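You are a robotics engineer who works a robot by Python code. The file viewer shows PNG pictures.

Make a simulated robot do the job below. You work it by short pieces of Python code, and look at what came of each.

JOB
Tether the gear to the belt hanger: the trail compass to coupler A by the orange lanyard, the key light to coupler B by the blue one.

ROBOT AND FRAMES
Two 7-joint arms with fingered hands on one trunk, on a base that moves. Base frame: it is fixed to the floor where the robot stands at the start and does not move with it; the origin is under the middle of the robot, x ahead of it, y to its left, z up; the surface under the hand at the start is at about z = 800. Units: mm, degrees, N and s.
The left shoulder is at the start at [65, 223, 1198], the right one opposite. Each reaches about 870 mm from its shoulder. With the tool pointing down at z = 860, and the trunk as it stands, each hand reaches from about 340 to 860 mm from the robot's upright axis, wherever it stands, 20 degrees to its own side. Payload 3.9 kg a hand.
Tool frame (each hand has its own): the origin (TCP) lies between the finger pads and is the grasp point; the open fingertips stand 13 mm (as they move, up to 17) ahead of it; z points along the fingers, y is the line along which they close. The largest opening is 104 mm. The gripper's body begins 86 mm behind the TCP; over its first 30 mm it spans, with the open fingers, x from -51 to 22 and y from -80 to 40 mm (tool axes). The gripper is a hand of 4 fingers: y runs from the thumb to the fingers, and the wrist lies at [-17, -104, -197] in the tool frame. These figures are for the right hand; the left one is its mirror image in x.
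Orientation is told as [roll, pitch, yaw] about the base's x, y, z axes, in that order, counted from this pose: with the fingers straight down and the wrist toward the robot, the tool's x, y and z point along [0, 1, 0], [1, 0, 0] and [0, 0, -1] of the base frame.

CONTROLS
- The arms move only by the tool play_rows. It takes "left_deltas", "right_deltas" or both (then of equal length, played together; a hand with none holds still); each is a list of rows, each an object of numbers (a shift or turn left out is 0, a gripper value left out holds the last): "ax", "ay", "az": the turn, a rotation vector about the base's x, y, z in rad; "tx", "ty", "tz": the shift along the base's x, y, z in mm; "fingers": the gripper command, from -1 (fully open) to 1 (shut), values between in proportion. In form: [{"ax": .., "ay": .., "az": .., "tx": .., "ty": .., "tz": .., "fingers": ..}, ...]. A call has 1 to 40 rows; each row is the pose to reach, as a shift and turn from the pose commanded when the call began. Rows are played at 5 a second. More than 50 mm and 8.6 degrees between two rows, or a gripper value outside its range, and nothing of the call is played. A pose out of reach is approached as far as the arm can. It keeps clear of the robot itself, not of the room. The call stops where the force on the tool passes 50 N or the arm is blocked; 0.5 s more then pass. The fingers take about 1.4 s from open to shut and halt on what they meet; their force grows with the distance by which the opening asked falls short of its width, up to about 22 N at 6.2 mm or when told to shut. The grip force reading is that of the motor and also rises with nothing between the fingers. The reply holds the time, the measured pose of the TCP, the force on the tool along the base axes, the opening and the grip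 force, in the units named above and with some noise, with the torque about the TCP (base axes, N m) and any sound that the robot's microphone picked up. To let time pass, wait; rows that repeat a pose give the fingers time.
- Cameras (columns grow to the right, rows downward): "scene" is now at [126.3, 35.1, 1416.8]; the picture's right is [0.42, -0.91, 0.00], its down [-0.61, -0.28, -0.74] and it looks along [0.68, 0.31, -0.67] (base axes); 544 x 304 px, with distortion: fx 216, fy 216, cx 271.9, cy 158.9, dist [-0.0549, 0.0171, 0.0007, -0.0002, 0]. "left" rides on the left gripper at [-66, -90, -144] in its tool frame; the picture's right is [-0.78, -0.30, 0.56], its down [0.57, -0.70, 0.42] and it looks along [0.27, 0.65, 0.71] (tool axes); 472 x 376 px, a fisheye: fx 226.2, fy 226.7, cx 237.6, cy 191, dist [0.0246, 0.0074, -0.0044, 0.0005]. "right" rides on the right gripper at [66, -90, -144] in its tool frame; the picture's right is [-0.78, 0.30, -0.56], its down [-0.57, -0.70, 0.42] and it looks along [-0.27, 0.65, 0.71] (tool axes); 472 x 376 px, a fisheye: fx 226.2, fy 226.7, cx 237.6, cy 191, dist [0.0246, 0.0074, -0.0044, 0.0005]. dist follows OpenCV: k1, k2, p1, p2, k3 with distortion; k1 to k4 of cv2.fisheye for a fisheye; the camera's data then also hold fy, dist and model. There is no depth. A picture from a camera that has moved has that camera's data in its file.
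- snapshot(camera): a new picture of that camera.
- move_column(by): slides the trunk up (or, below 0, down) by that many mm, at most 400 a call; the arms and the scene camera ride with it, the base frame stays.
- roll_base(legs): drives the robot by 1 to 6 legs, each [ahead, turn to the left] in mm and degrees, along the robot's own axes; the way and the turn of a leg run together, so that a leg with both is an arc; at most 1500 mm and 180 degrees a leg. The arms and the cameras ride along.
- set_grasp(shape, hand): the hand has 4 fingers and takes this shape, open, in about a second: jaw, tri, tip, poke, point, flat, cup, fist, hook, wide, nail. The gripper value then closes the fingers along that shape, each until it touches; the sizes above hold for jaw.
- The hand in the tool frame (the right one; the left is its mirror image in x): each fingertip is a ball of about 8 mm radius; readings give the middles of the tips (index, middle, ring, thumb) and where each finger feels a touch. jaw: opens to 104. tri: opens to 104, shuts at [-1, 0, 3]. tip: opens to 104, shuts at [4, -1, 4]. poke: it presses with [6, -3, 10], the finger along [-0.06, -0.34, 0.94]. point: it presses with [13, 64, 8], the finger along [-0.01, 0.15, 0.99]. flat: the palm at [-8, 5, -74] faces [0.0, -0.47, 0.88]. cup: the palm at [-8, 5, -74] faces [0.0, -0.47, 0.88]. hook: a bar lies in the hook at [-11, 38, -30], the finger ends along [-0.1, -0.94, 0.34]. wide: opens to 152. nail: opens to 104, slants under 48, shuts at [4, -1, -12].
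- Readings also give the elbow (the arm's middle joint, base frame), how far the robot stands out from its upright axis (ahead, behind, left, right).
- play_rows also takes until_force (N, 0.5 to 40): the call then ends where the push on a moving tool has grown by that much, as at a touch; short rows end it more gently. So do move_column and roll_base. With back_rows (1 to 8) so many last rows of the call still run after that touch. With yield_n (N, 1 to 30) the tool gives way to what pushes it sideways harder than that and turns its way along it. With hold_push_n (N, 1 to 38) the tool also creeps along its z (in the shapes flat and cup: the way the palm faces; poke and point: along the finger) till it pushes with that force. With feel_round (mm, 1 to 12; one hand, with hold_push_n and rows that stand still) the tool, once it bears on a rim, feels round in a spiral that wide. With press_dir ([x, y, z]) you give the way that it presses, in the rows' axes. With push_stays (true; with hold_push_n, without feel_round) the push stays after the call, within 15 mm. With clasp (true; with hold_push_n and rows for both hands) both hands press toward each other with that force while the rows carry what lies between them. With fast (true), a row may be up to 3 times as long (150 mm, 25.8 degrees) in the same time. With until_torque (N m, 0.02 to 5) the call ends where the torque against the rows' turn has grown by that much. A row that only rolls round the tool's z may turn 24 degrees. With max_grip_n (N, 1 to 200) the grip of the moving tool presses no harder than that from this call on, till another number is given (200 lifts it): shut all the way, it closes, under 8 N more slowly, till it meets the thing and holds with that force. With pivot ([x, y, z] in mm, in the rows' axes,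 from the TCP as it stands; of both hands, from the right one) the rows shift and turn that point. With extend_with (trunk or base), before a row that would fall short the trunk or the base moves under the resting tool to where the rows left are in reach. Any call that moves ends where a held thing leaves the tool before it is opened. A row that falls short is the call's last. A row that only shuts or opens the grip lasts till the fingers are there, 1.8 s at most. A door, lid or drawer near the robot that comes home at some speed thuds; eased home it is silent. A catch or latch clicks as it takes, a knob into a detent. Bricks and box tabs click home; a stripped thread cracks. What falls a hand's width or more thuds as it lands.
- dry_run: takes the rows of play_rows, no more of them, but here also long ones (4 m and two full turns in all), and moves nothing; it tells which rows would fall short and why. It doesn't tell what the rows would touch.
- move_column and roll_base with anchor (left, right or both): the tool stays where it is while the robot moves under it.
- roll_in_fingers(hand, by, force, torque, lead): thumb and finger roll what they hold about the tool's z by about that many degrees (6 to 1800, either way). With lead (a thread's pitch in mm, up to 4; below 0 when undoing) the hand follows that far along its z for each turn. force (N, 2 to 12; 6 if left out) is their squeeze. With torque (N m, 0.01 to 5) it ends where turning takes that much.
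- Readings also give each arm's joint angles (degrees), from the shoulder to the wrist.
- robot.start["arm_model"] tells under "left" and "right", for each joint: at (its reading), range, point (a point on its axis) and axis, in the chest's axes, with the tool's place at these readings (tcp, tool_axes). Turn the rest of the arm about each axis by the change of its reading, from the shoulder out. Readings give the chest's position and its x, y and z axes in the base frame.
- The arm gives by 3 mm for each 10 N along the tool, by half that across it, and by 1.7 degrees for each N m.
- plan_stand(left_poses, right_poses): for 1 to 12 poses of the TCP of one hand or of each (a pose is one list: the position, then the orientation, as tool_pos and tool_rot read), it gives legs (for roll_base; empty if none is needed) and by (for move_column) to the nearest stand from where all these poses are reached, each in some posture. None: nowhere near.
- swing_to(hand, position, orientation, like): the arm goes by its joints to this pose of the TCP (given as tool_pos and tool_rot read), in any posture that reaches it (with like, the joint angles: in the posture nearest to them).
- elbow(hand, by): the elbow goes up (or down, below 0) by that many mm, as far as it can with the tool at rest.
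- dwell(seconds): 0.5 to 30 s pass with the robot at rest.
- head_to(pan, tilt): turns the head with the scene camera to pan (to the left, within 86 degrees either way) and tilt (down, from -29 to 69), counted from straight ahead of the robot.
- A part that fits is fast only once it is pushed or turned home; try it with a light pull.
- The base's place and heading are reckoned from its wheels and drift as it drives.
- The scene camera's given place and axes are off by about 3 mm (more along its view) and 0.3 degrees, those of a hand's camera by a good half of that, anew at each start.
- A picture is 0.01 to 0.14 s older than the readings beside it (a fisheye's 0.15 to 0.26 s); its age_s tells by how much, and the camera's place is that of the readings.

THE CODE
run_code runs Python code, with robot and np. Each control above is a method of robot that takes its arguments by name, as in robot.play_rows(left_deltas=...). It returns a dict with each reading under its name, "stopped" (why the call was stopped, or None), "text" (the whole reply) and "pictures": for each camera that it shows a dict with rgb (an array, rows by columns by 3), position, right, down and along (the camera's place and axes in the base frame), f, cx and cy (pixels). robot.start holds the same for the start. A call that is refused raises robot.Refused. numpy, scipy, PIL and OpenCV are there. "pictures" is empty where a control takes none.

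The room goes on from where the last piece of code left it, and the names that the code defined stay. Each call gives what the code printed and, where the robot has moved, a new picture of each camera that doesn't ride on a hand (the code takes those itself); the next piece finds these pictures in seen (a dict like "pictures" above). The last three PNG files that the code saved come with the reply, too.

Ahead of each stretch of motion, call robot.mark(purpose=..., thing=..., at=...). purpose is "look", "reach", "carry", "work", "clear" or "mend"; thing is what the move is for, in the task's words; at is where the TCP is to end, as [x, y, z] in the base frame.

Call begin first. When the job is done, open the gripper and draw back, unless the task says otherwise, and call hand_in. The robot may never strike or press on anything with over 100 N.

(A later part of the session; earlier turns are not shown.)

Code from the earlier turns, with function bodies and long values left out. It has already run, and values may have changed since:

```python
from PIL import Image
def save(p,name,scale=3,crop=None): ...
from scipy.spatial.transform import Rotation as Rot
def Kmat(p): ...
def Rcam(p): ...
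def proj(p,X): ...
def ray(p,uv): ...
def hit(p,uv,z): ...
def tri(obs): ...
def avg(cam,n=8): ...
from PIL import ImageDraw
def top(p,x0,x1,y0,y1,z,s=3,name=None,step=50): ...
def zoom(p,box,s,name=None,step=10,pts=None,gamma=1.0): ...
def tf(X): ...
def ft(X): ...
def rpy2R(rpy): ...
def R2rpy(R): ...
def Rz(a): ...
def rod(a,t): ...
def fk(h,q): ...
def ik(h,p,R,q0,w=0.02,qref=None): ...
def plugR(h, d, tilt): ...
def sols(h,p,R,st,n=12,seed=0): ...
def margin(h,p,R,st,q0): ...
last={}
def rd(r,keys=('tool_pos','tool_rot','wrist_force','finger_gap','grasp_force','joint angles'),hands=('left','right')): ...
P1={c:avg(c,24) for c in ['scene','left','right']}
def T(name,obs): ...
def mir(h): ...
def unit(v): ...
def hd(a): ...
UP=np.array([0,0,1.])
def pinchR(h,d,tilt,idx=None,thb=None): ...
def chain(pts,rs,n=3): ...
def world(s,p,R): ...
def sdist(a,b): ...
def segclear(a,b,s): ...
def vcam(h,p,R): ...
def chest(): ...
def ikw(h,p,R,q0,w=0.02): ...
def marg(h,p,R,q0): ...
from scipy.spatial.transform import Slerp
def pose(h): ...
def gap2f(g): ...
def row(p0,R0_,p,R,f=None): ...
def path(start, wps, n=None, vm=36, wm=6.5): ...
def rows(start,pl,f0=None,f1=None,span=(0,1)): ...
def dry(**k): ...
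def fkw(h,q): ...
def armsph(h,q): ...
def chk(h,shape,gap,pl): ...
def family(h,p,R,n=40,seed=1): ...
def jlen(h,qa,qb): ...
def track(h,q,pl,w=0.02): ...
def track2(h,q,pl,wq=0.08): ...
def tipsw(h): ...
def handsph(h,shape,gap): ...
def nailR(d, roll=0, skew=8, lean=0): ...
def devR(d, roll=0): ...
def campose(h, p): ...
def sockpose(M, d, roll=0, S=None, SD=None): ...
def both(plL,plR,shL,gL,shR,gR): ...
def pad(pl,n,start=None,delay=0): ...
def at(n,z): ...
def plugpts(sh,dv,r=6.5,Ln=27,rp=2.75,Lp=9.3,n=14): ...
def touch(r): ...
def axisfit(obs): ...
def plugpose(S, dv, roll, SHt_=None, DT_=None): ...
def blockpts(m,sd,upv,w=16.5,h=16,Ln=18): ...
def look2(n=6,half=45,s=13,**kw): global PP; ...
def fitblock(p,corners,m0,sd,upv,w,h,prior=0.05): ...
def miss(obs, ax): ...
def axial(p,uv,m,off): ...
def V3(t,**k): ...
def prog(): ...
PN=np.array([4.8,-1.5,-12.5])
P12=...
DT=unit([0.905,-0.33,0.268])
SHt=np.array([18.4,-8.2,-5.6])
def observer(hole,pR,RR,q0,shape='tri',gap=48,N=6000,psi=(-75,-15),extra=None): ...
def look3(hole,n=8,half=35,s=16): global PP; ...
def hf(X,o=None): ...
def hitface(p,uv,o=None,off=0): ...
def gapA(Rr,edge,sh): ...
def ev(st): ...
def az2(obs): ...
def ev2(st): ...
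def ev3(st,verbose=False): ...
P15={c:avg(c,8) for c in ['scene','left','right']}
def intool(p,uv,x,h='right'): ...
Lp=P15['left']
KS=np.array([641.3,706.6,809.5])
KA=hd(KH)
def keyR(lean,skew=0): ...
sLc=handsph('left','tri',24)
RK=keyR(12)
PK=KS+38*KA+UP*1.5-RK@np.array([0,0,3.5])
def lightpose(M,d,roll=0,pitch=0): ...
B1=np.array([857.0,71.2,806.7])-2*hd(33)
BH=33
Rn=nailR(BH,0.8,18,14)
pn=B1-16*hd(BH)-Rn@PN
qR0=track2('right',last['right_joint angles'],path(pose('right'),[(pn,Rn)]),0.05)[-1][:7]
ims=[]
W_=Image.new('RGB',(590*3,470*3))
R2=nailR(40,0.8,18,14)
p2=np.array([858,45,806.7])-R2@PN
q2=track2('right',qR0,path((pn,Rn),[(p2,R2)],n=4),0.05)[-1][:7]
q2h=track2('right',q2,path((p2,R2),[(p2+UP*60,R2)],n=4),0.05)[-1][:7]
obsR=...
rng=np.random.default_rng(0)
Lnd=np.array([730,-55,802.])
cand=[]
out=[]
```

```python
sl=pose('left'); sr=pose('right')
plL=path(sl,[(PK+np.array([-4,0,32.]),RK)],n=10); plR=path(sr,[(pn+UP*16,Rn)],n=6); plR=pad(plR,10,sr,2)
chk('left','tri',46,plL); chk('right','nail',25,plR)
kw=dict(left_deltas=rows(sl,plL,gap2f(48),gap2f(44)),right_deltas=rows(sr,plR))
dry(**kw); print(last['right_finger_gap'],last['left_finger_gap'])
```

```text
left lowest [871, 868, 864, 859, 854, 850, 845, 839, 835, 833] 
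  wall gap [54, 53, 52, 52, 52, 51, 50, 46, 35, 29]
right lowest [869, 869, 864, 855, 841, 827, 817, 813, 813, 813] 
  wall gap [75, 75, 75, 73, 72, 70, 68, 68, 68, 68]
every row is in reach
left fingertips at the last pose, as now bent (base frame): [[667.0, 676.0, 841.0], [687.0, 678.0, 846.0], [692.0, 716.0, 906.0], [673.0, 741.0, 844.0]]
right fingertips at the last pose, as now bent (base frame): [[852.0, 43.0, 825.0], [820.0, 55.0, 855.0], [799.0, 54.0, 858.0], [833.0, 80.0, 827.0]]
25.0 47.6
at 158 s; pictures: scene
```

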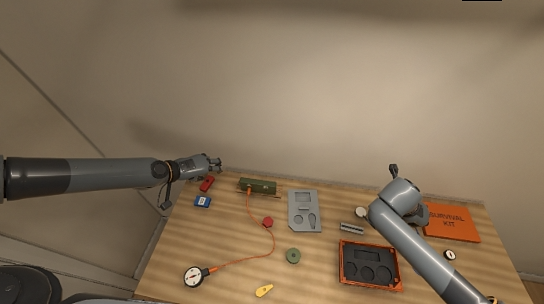

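```python
robot.mark(purpose='reach',thing='key light and blue lanyard plug',at=PK.round().tolist())
r=robot.play_rows(**kw); rd(r)
P16={c:avg(c,6) for c in ['left','right']}
def lightpts(S,a,up=UP,w=26,h=19,Ln=63):
    b=unit(np.cross(up,a)); u=np.cross(a,b)
    o=[S+k*Ln*a+sx*w/2*b+sy*h/2*u for k in (0,1) for sx in(-1,1) for sy in(-1,1)]
    t=np.linspace(0,2*np.pi,10,endpoint=False); return np.array(o+[S+3*(np.cos(x)*b+np.sin(x)*u) for x in t])
u,v=proj(P16['left'],KS+25*KA)[0].round(); zoom(P16['left'],(u-60,v-50,u+60,v+50),10,'a.png',step=10,gamma=0.6,pts=lightpts(KS,KA))
u,v=proj(P16['right'],B1)[0].round(); zoom(P16['right'],(u-40,v-70,u+70,v+40),10,'b.png',step=10,gamma=0.55,pts=plugpts(B1,hd(BH)))
```

```text
stopped: None t 160.3
  left {'tool_pos': [674.7, 708.5, 847.3], 'tool_rot': [12.2, 0.0, -87.3], 'wrist_force': [-0.4, 0.3, -0.3], 'finger_gap': 44.3, 'grasp_force': 0.1, 'joint angles': [39.0, 61.1, -56.3, 79.6, 114.3, -62.9, -106.6]}
  right {'tool_pos': [840.5, 61.7, 812.5], 'tool_rot': [13.6, 3.4, -74.4], 'wrist_force': [0.0, -1.2, -0.1], 'finger_gap': 25.0, 'grasp_force': 0.1, 'joint angles': [-4.2, 41.6, -32.1, 103.8, -0.6, -91.3, 137.9]}
  > left joints allow a turn about the tool's z of: [120.0, -50.0]
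  > right joints allow a turn about the tool's z of: [60.0, -360.0]
at 160 s; pictures: scene, a.png, b.png
```

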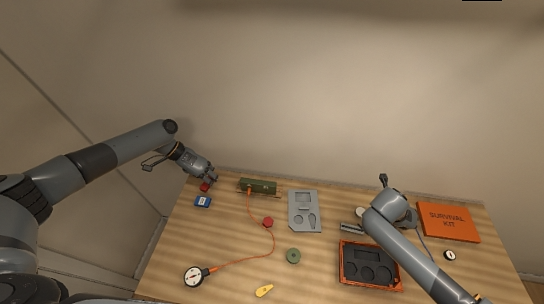

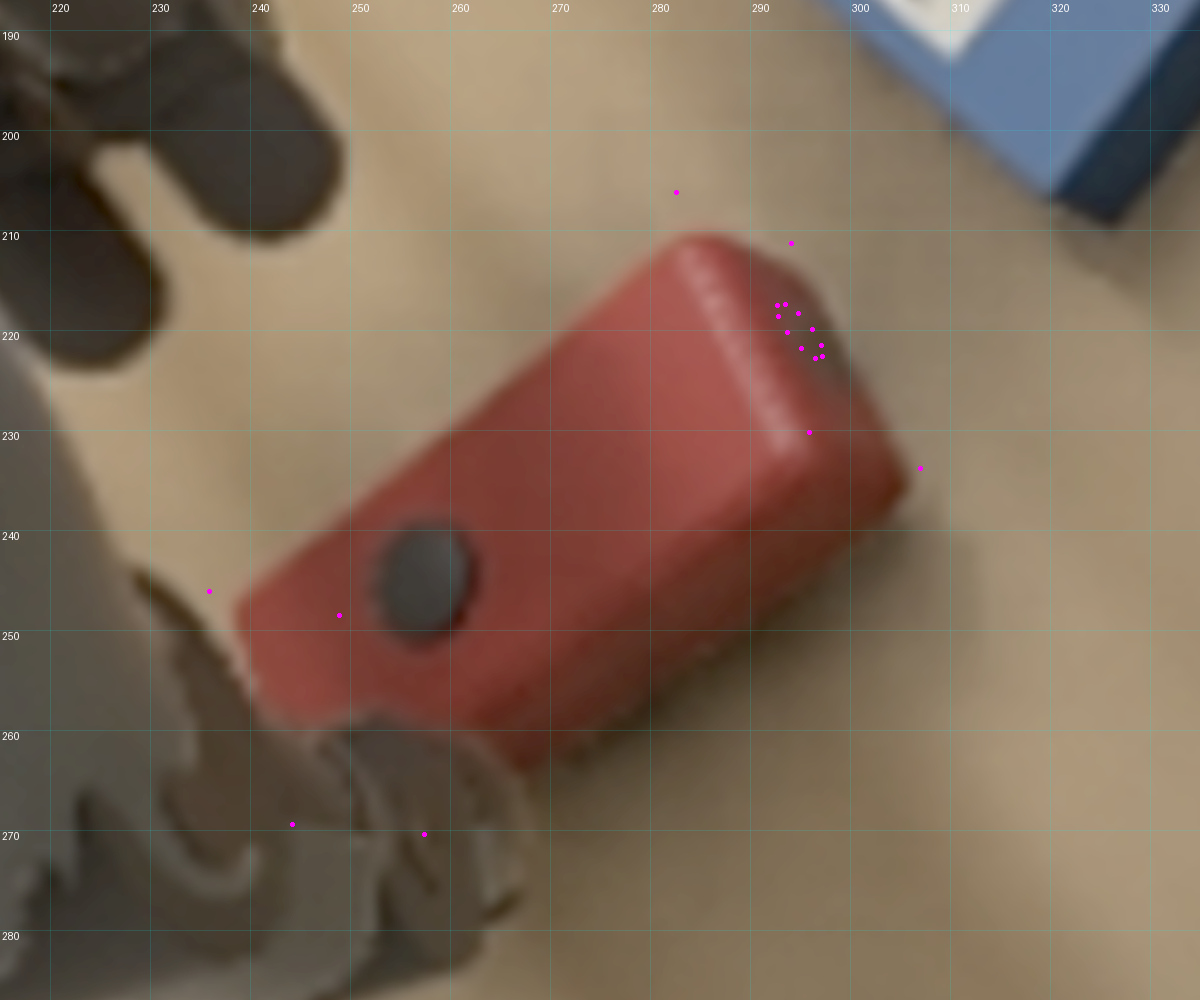

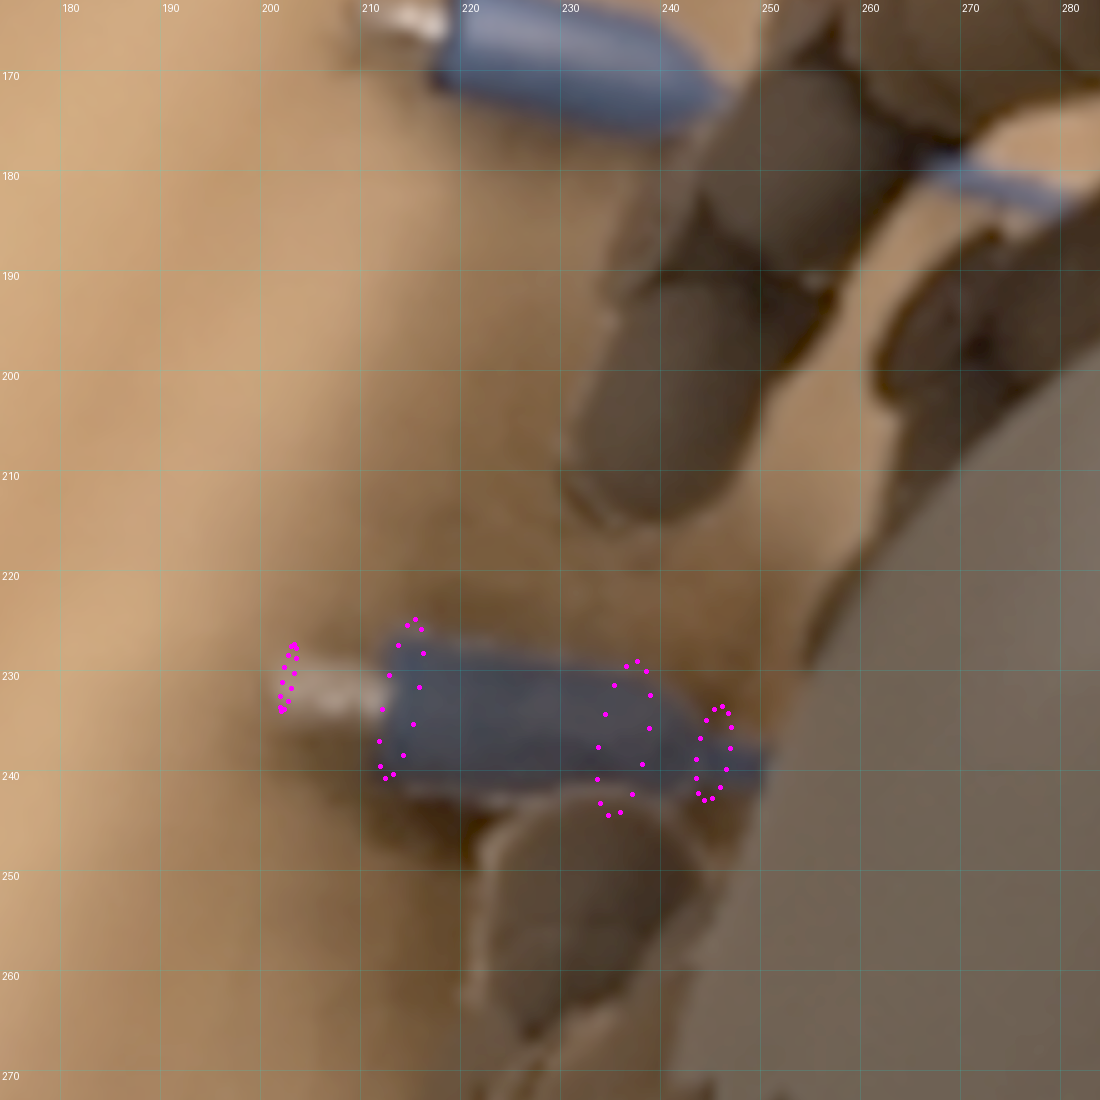

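```python
Lq=P16['left']; pl_,Rl_=campose('left',Lq); print(pl_,pose('left')[0])
T('button',[(Lq,(257,245.2)),(Lp,(289.7,286.2))]); print(hit(Lq,(257,245.2),819.6),hit(Lq,(296.5,221.5),809.5))
e=np.array([hit(Lq,uv,817.8) for uv in [(281,211.7),(240,246)]]); print(e,np.degrees(np.arctan2(*(e[1]-e[0])[[1,0]])))
e=np.array([hit(Lq,uv,801) for uv in [(304,238),(270,262)]]); print(e,np.degrees(np.arctan2(*(e[1]-e[0])[[1,0]])))
Rq=P16['right']; pr_,Rr_=campose('right',Rq); print(pr_,pose('right')[0])
q=np.array([hit(Rq,u,806.7) for u in [(201.7,232),(213,233.8),(236,236.8),(248,239.5)]]); print(q,np.degrees(np.arctan2(*(q[0]-q[3])[[1,0]])))
# where the shoulder would show at the bottom of the descent
pb=pr_.copy(); pb[2]=796; print(proj(vcam('right',pb,Rr_),q[1]), Rr_.T@(q[1]-pb), proj(vcam('right',pb,Rr_),pb+Rr_@SHt))
```

```text
[673.4 709.  846.5] [674.7 708.5 847.3]
button [681.4 709.3 819.7] [[-0.87, -0.0], [0.59, 0.51]]
[680.5 709.8 819.6] [640.6 708.6 809.5]
[[646.2 696.1 817.8]
 [700.9 698.6 817.8]] 2.5348995261953053
[[644.5 721.6 801. ]
 [685.8 722.6 801. ]] 1.3967039203083105
[841.8  62.8 811.5] [840.5  61.7 812.5]
[[863.1  76.6 806.7]
 [855.5  71.3 806.7]
 [839.6  59.9 806.7]
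 [830.3  54.6 806.7]] 33.82683746930706
[[218.2 226.6]] [17.6 -5.2 -6.5] [[215.3 229.6]]
at 160 s; pictures: none, as the robot has not moved
```

```python
t=np.array([677.8,709.6,815.3])-np.array([pl_[0],pl_[1],(pl_[2]+pose('left')[0][2])/2]); print(t)
robot.mark(purpose='reach',thing='key light',at=[678,710,815])
r=robot.play_rows(left_deltas=[V3(t*np.array([a,a,b])) for a,b in ((.4,.2),(.8,.5),(1,.8),(1,1))],until_force=4); rd(r,hands=('left',))
if r['stopped'] is None:
    r=robot.play_rows(left_deltas=[dict(fingers=1)]*2,max_grip_n=14); rd(r,hands=('left',)); touch(r); print(r['left_fingertips'])
Lq=avg('left',6); zoom(Lq,(190,160,320,280),9,'a.png',step=10,gamma=0.6)
```

```text
[  4.4   0.6 -31.6]
stopped: None t 162.0
  left {'tool_pos': [679.3, 708.7, 815.8], 'tool_rot': [12.2, 0.0, -87.2], 'wrist_force': [-0.1, -1.2, 1.0], 'finger_gap': 44.3, 'grasp_force': 0.0, 'joint angles': [38.6, 55.8, -56.5, 72.6, 113.0, -62.7, -110.0]}
  > left joints allow a turn about the tool's z of: [120.0, -60.0]
stopped: None t 163.5
  left {'tool_pos': [679.1, 708.8, 815.9], 'tool_rot': [12.2, 0.1, -87.2], 'wrist_force': [0.0, 0.2, 0.1], 'finger_gap': 21.1, 'grasp_force': 14.3, 'joint angles': [38.6, 55.9, -56.6, 72.7, 112.9, -62.7, -109.9]}
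  > left joints allow a turn about the tool's z of: [120.0, -60.0]
['left_mean force: [0.08, -0.28, 0.25]', 'left_touch: [[-8.6, 12.6, 4.0], [10.4, 12.0, 3.9], -, [-0.4, -15.6, 3.1]]', 'right_mean force: [0.0, -0.1, -0.09]']
[[-8.0, 17.7, 4.3], [10.0, 16.9, 4.4], [30.0, -4.9, -57.8], [-0.2, -22.4, 3.0]]
at 163 s; pictures: scene, a.png
```

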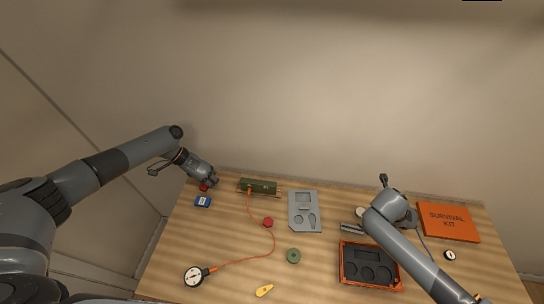

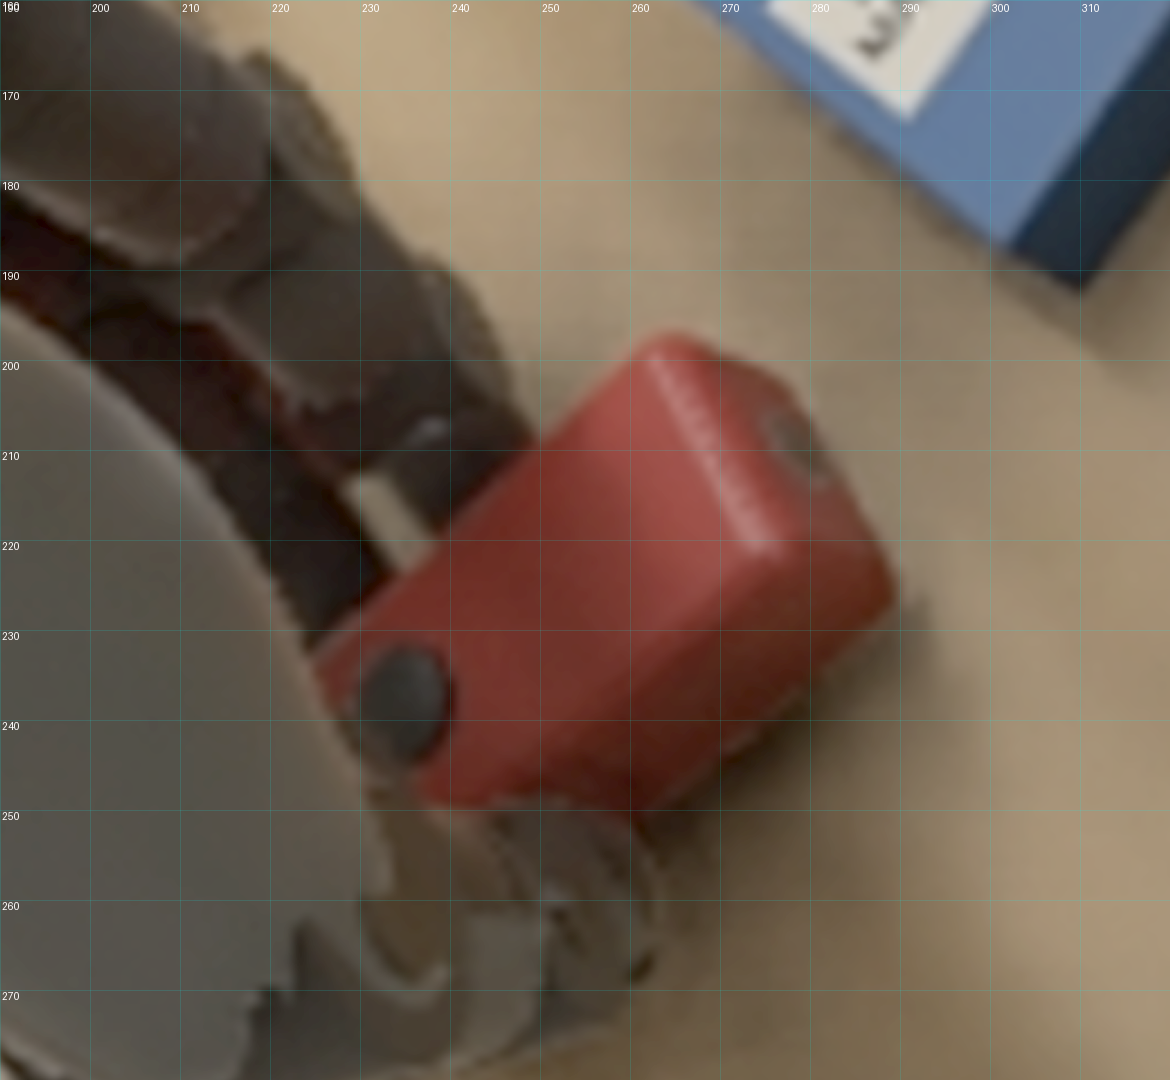

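```python
PKref=Lq; pl_,Rl_=campose('left',Lq)
m=hit(Lq,(278.3,209.8),809.5); print(m)
e=np.array([hit(Lq,uv,817.8) for uv in [(260,199.3),(249.5,209),(224.5,232.5)]]); h1=np.degrees(np.arctan2(*(e[2]-e[0])[[1,0]])); print(e,h1)
e=np.array([hit(Lq,uv,801) for uv in [(287.5,228.5),(262.5,249.5)]]); h2=np.degrees(np.arctan2(*(e[1]-e[0])[[1,0]])); print(e,h2)
bt=hit(Lq,(234.7,238.5),819.6); print(bt,np.degrees(np.arctan2(*(bt-m)[[1,0]])))
SOCK=Rl_.T@(m-pl_); SDIR=Rl_.T@(-hd((h1+h2)/2)); KUP=Rl_.T@UP; print(SOCK,SDIR.round(3).tolist(),KUP.round(3).tolist())
robot.mark(purpose='reach',thing='blue lanyard plug',at=[839,60,796])
t=-2.0*hd(34)+0.3*hd(34-90); z0=pose('right')[0][2]
r=robot.play_rows(right_deltas=[V3(t+UP*(z-z0),fingers=gap2f(22)) for z in (808,803)]+[V3(t+UP*(z-z0)) for z in (800,797,794,792)],until_force=3); rd(r,hands=('right',)); touch(r)
Rq=avg('right',6); zoom(Rq,(180,150,290,270),9,'a.png',step=10,gamma=0.5)
```

```text
[641.9 707.5 809.5]
[[648.3 695.  817.8]
 [660.3 695.6 817.8]
 [692.4 697.6 817.8]] 3.2652643140013304
[[645.5 720.3 801. ]
 [673.2 722.6 801. ]] 4.693625456572106
[682.  710.1 819.6] 3.70510009490455
[-36.8  -0.6  -1.9] [-0.978, 0.02, -0.207] [0.207, -0.002, -0.978]
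stopped: stopped in row 6 (right hand): the force on the tool changed by as much as was asked; the commanded pose now lies on the row's line, as far along as the tool got t 165.3
  right {'tool_pos': [840.5, 60.1, 795.3], 'tool_rot': [13.7, 3.4, -74.4], 'wrist_force': [-0.2, 0.3, 1.1], 'finger_gap': 22.4, 'grasp_force': 0.0, 'joint angles': [-4.0, 40.5, -33.0, 100.7, -1.6, -89.1, 138.6]}
  > right joints allow a turn about the tool's z of: [130.0, -360.0]
  > stopped in row 6 (right hand): the force on the tool changed by as much as was asked; the commanded pose now lies on the row's line, as far along as the tool got
['left_touch: [[-9.1, 12.2, 3.9], [10.9, 11.9, 3.1], -, [0.5, -16.3, 2.4]]']
at 165 s; pictures: scene, a.png
```

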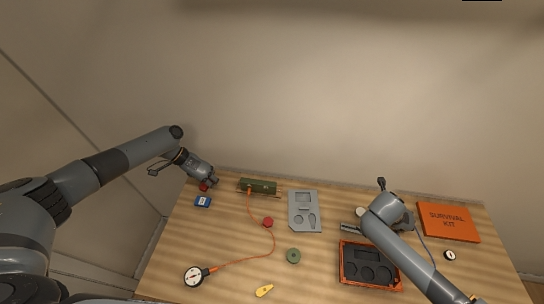

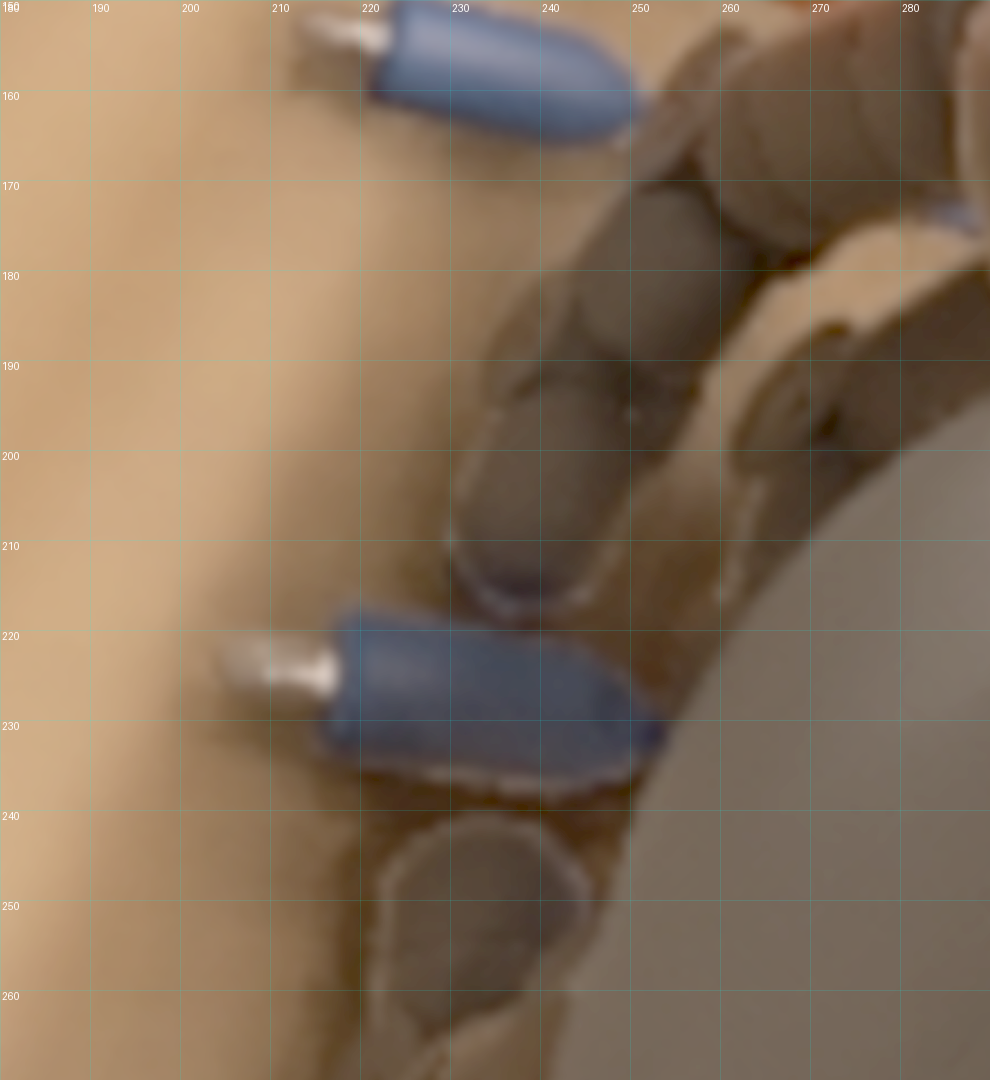

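```python
r=robot.play_rows(right_deltas=[dict(fingers=1)]*4,max_grip_n=5,hold_push_n=3,press_dir=[0,0,-1]); rd(r,hands=('right',)); touch(r)
Rq0=avg('right',4)
if 7<r['right_finger_gap']<15:
    robot.mark(purpose='carry',thing='blue lanyard plug',at=[840,60,818])
    r=robot.play_rows(right_deltas=[dict(tz=z) for z in (6,14,22)]); rd(r,hands=('right',)); touch(r)
Rq=avg('right',6); pr_,Rr_=campose('right',Rq)
zoom(Rq0,(190,190,270,260),12,'a.png',step=10,gamma=0.5)
zoom(Rq,(190,190,270,260),12,'b.png',step=10,gamma=0.5,pts=plugpts(pr_+Rr_@SHt,Rr_@DT))
```

```text
stopped: None t 167.0
  right {'tool_pos': [840.4, 59.5, 795.2], 'tool_rot': [13.7, 3.4, -74.4], 'wrist_force': [-0.1, -0.3, 2.5], 'finger_gap': 9.9, 'grasp_force': 5.2, 'joint angles': [-4.1, 40.5, -33.0, 100.6, -1.7, -88.8, 138.7]}
  > right joints allow a turn about the tool's z of: [130.0, -360.0]
['left_mean force: [-0.03, -0.15, -0.12]', 'left_touch: [[-8.1, 11.6, 3.6], [11.1, 12.4, 4.2], -, [0.6, -15.2, 2.8]]', 'right_mean force: [0.21, -0.37, 2.5]', 'right_touch: [[4.6, 6.5, -9.8], -, -, [-0.1, -7.9, -9.3]]']
stopped: None t 168.1
  right {'tool_pos': [839.4, 60.8, 815.1], 'tool_rot': [13.7, 3.4, -74.4], 'wrist_force': [-0.1, 0.6, -0.2], 'finger_gap': 8.3, 'grasp_force': 2.6, 'joint angles': [-4.9, 41.3, -31.2, 104.5, -1.1, -91.7, 137.2]}
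  > right joints allow a turn about the tool's z of: [60.0, -360.0]
['left_touch: [[-8.2, 12.0, 3.6], [10.6, 11.3, 3.4], -, [-0.3, -15.9, 3.1]]', 'right_touch: [[5.7, 3.9, -10.6], -, -, [1.6, -7.6, -12.5]]']
at 168 s; pictures: scene, a.png, b.png
```

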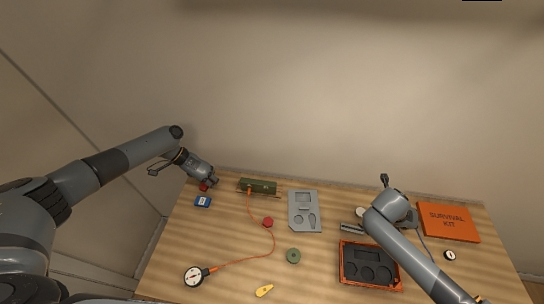

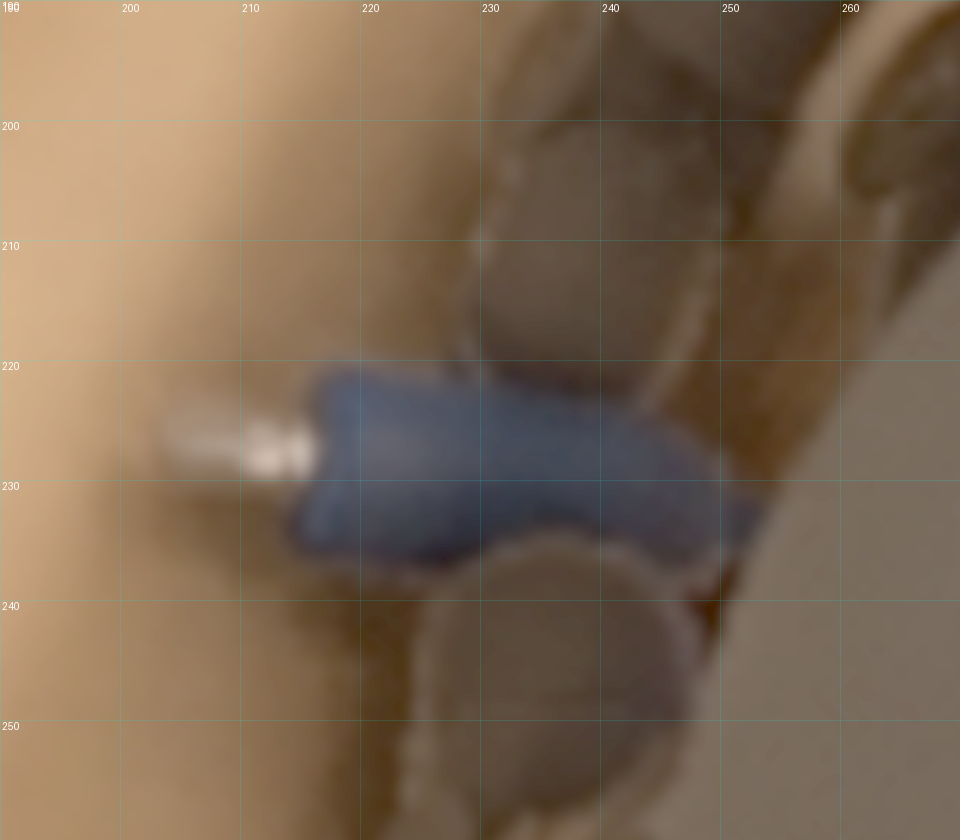

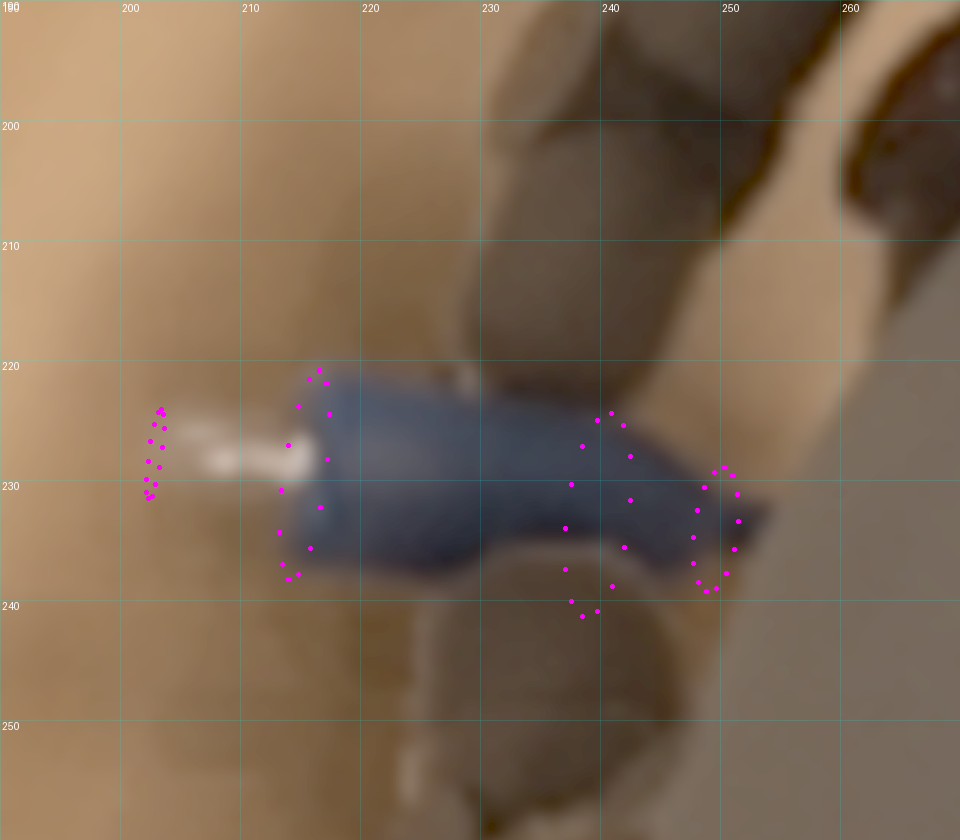

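```python
def lightpose(M,d,roll=0):
    x=-unit(SDIR); z=unit(KUP-x*(x@KUP)); F=np.array([x,np.cross(z,x),z]).T
    W=np.array([hd(d),hd(d+90),UP]).T
    R=rod(np.cross(UP,hd(d+90)),np.radians(roll))@W@F.T
    return M-R@SOCK,R
sl=pose('left'); sr=pose('right')
for M,dJ in (([730,140,950],65),([735,135,940],60),([725,145,935],62)):
    M=np.array(M,float); JL=lightpose(M,dJ); JR=plugpose(M-32*hd(dJ),hd(dJ),45)
    mid=Slerp([0,1],Rot.from_matrix([sl[1],JL[1]]))
    plL=path(sl,[(sl[0]+np.array([-8,-3,45]),sl[1]),(np.array([640,600,940.]),mid(0.22).as_matrix()),(np.array([690,330,965.]),mid(0.75).as_matrix()),JL],vm=40,wm=6)
    n=len(plL); midR=Slerp([0,1],Rot.from_matrix([sr[1],JR[1]]))
    plR=path(sr,[(sr[0]+np.array([-20,-8,50]),midR(0.1).as_matrix()),(JR[0]+np.array([15,-45,-10]),midR(0.75).as_matrix()),JR],n=n-3); plR=pad(plR,n,sr,0)
    print(n,R2rpy(JL[1]),R2rpy(JR[1])); both(plL,plR,'tri',22,'nail',10); chk('left','tri',22,plL); chk('right','nail',10,plR)
    kw=dict(left_deltas=rows(sl,plL),right_deltas=rows(sr,plR)); dry(**kw)
```

```text
18 [ 12.    0.1 -26.2] [ 31.7 -36.8 -49.4]
hand gap [325, 325, 325, 325, 325, 325, 322, 283, 236, 193, 156, 121, 94, 57, 40, 45, 43, 42]
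[  42.4   -2.3  -76.1   93.1    6.4  -79.9   42.2    0.   471.7  493.2 1088.1] 
 [ -36.2   38.4  -38.2  120.5  -76.1  -82.9  136.     0.   348.6 -135.4 1103.8]
left lowest [816, 842, 872, 899, 919, 929, 935, 940, 944, 947, 950, 951, 951, 951, 949, 946, 943, 942] 
  wall gap [27, 32, 51, 79, 104, 116, 123, 127, 130, 132, 133, 134, 135, 135, 133, 130, 127, 126]
right lowest [824, 841, 861, 874, 885, 895, 903, 911, 917, 923, 928, 932, 934, 935, 935, 935, 935, 935] 
  wall gap [74, 84, 99, 119, 141, 164, 178, 190, 202, 212, 220, 224, 224, 223, 222, 222, 222, 222]
every row is in reach
left fingertips at the last pose, as now bent (base frame): [[759.0, 159.0, 950.0], [767.0, 176.0, 954.0], [749.0, 189.0, 1025.0], [727.0, 183.0, 953.0]]
right fingertips at the last pose, as now bent (base frame): [[717.0, 91.0, 961.0], [672.0, 86.0, 973.0], [657.0, 73.0, 968.0], [700.0, 100.0, 943.0]]
18 [ 12.    0.1 -31.2] [ 31.7 -36.8 -54.4]
hand gap [325, 325, 325, 325, 325, 325, 315, 276, 231, 186, 146, 109, 80, 64, 47, 44, 43, 42]
[  43.4   -2.1  -76.3   90.9    8.8  -75.    38.2    0.   475.1  494.4 1091.3] 
 [ -35.3   32.8  -37.3  117.2  -77.   -85.   135.3    0.   340.  -114.  1088. ]
left lowest [816, 842, 873, 900, 920, 929, 935, 940, 945, 948, 950, 951, 951, 949, 945, 939, 935, 932] 
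  wall gap [27, 33, 51, 79, 105, 116, 124, 129, 132, 134, 135, 135, 136, 135, 131, 126, 123, 121]
right lowest [824, 840, 860, 872, 882, 890, 897, 903, 909, 914, 918, 921, 924, 925, 925, 925, 925, 925] 
  wall gap [73, 83, 97, 115, 136, 158, 177, 190, 202, 212, 220, 224, 225, 224, 223, 223, 223, 223]
every row is in reach
left fingertips at the last pose, as now bent (base frame): [[765.0, 151.0, 940.0], [775.0, 167.0, 944.0], [758.0, 183.0, 1015.0], [736.0, 178.0, 943.0]]
right fingertips at the last pose, as now bent (base frame): [[718.0, 88.0, 951.0], [672.0, 86.0, 963.0], [656.0, 75.0, 958.0], [701.0, 98.0, 933.0]]
18 [ 12.    0.1 -29.2] [ 31.7 -36.8 -52.4]
hand gap [325, 325, 325, 325, 325, 325, 315, 276, 230, 187, 150, 116, 92, 67, 50, 48, 44, 42]
[  40.8   -0.5  -76.8   93.5    6.2  -76.6   39.6    0.   464.1  501.3 1082.3] 
 [ -35.3   33.6  -39.3  116.7  -78.2  -84.9  136.5    0.   341.1 -116.7 1089.7]
left lowest [816, 841, 871, 899, 919, 928, 934, 940, 944, 947, 950, 951, 951, 949, 943, 936, 930, 927] 
  wall gap [27, 32, 51, 78, 103, 115, 123, 128, 131, 132, 134, 135, 136, 136, 134, 131, 129, 128]
right lowest [824, 841, 861, 872, 881, 888, 894, 900, 904, 909, 913, 916, 919, 920, 920, 920, 920, 920] 
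  wall gap [74, 83, 98, 116, 138, 161, 179, 193, 206, 217, 225, 230, 230, 229, 228, 228, 228, 228]
every row is in reach
left fingertips at the last pose, as now bent (base frame): [[754.0, 162.0, 935.0], [764.0, 179.0, 939.0], [747.0, 193.0, 1010.0], [724.0, 188.0, 938.0]]
right fingertips at the last pose, as now bent (base frame): [[709.0, 97.0, 946.0], [664.0, 94.0, 958.0], [648.0, 82.0, 953.0], [693.0, 107.0, 928.0]]
at 168 s; pictures: scene
```

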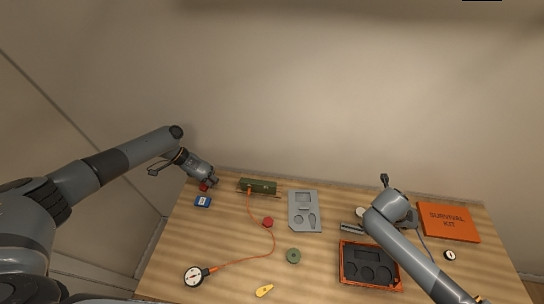

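```python
M=np.array([730,140,950.]); dJ=65; JL=lightpose(M,dJ); JR=plugpose(M-32*hd(dJ),hd(dJ),45)
mid=Slerp([0,1],Rot.from_matrix([sl[1],JL[1]])); midR=Slerp([0,1],Rot.from_matrix([sr[1],JR[1]]))
plL=path(sl,[(sl[0]+np.array([-3,-2,42]),sl[1]),(np.array([645,600,940.]),mid(0.22).as_matrix()),(np.array([690,330,965.]),mid(0.75).as_matrix()),JL],n=20)
plR=path(sr,[(sr[0]+np.array([-18,-6,55]),midR(0.12).as_matrix()),JR],n=16); plR=pad(plR,20,sr,2)
both(plL,plR,'tri',22,'nail',10); chk('left','tri',22,plL); chk('right','nail',10,plR)
kw=dict(left_deltas=rows(sl,plL),right_deltas=rows(sr,plR))
rr=robot.dry_run(**kw); print(rr['text'][:80])
if rr['text'].startswith('every row'):
    robot.mark(purpose='carry',thing='key light and blue lanyard plug',at=JR[0].round().tolist())
    r=robot.play_rows(max_grip_n=13,**kw); rd(r); touch(r)
    def look2(n=6,half=45,s=13):
        global PP
        PP={c:avg(c,n) for c in ['right','left']}
        p_,R_=campose('right',PP['right']); pl_,Rl_=campose('left',PP['left']); m=pl_+Rl_@SOCK
        pts=np.r_[plugpts(p_+R_@SHt,R_@DT),lightpts(m,-Rl_@SDIR,Rl_@KUP,w=25,h=19)]
        for c,f in (('right','a.png'),('left','b.png')):
            u,v=proj(PP[c],(m+p_+R_@SHt)/2)[0].round(); zoom(PP[c],(u-half,v-half*0.8,u+half,v+half*0.8),s,f,step=5,gamma=0.55,pts=pts)
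    look2(); zoom(PP['left'],(0,0,472,376),2.5,'c.png',step=40,gamma=0.7)
```

```text
hand gap [324, 325, 325, 325, 325, 325, 325, 308, 269, 231, 190, 145, 104, 73, 59, 47, 36, 44, 43, 42]
[  42.7   -2.2  -76.2   93.1    6.6  -79.8   42.4    0.   472.5  493.9 1088.9] 
 [ -36.4   38.1  -38.   120.4  -76.3  -82.7  136.     0.   347.3 -134.7 1103.6]
left lowest [815, 838, 865, 891, 912, 925, 931, 936, 940, 944, 947, 949, 951, 951, 951, 950, 948, 946, 943, 942] 
  wall gap [26, 28, 41, 64, 90, 106, 114, 120, 124, 127, 130, 131, 133, 135, 135, 135, 133, 129, 127, 126]
right lowest [816, 816, 824, 840, 861, 874, 883, 893, 901, 909, 916, 922, 927, 932, 935, 936, 936, 935, 935, 935] 
  wall gap [69, 69, 73, 82, 95, 110, 127, 144, 156, 164, 172, 180, 188, 197, 205, 214, 219, 222, 222, 222]
every row is in reach
left fingertips at the last pose, as now bent (base frame)
stopped: None t 172.5
  left {'tool_pos': [746.7, 171.4, 956.6], 'tool_rot': [12.1, 0.2, -26.3], 'wrist_force': [-0.6, -0.4, 0.1], 'finger_gap': 21.2, 'grasp_force': 13.4, 'joint angles': [44.0, -1.7, -76.9, 93.5, 7.6, -79.9, 43.4]}
  right {'tool_pos': [717.5, 90.4, 943.1], 'tool_rot': [31.3, -36.6, -49.3], 'wrist_force': [0.6, 0.9, -0.7], 'finger_gap': 6.2, 'grasp_force': 5.7, 'joint angles': [-23.4, 52.3, -52.3, 122.3, -64.5, -98.1, 141.3]}
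  > left joints allow a turn about the tool's z of: [110.0, -20.0]
  > right joints allow a turn about the tool's z of: [30.0, -150.0]
['left_touch: [[-7.9, 11.5, 4.6], [11.7, 12.3, 4.2], -, [0.2, -15.9, 2.7]]', 'right_touch: [[5.8, 4.2, -10.5], -, -, [2.3, -7.6, -12.4]]']
at 172 s; pictures: scene, a.png, b.png, c.png
```

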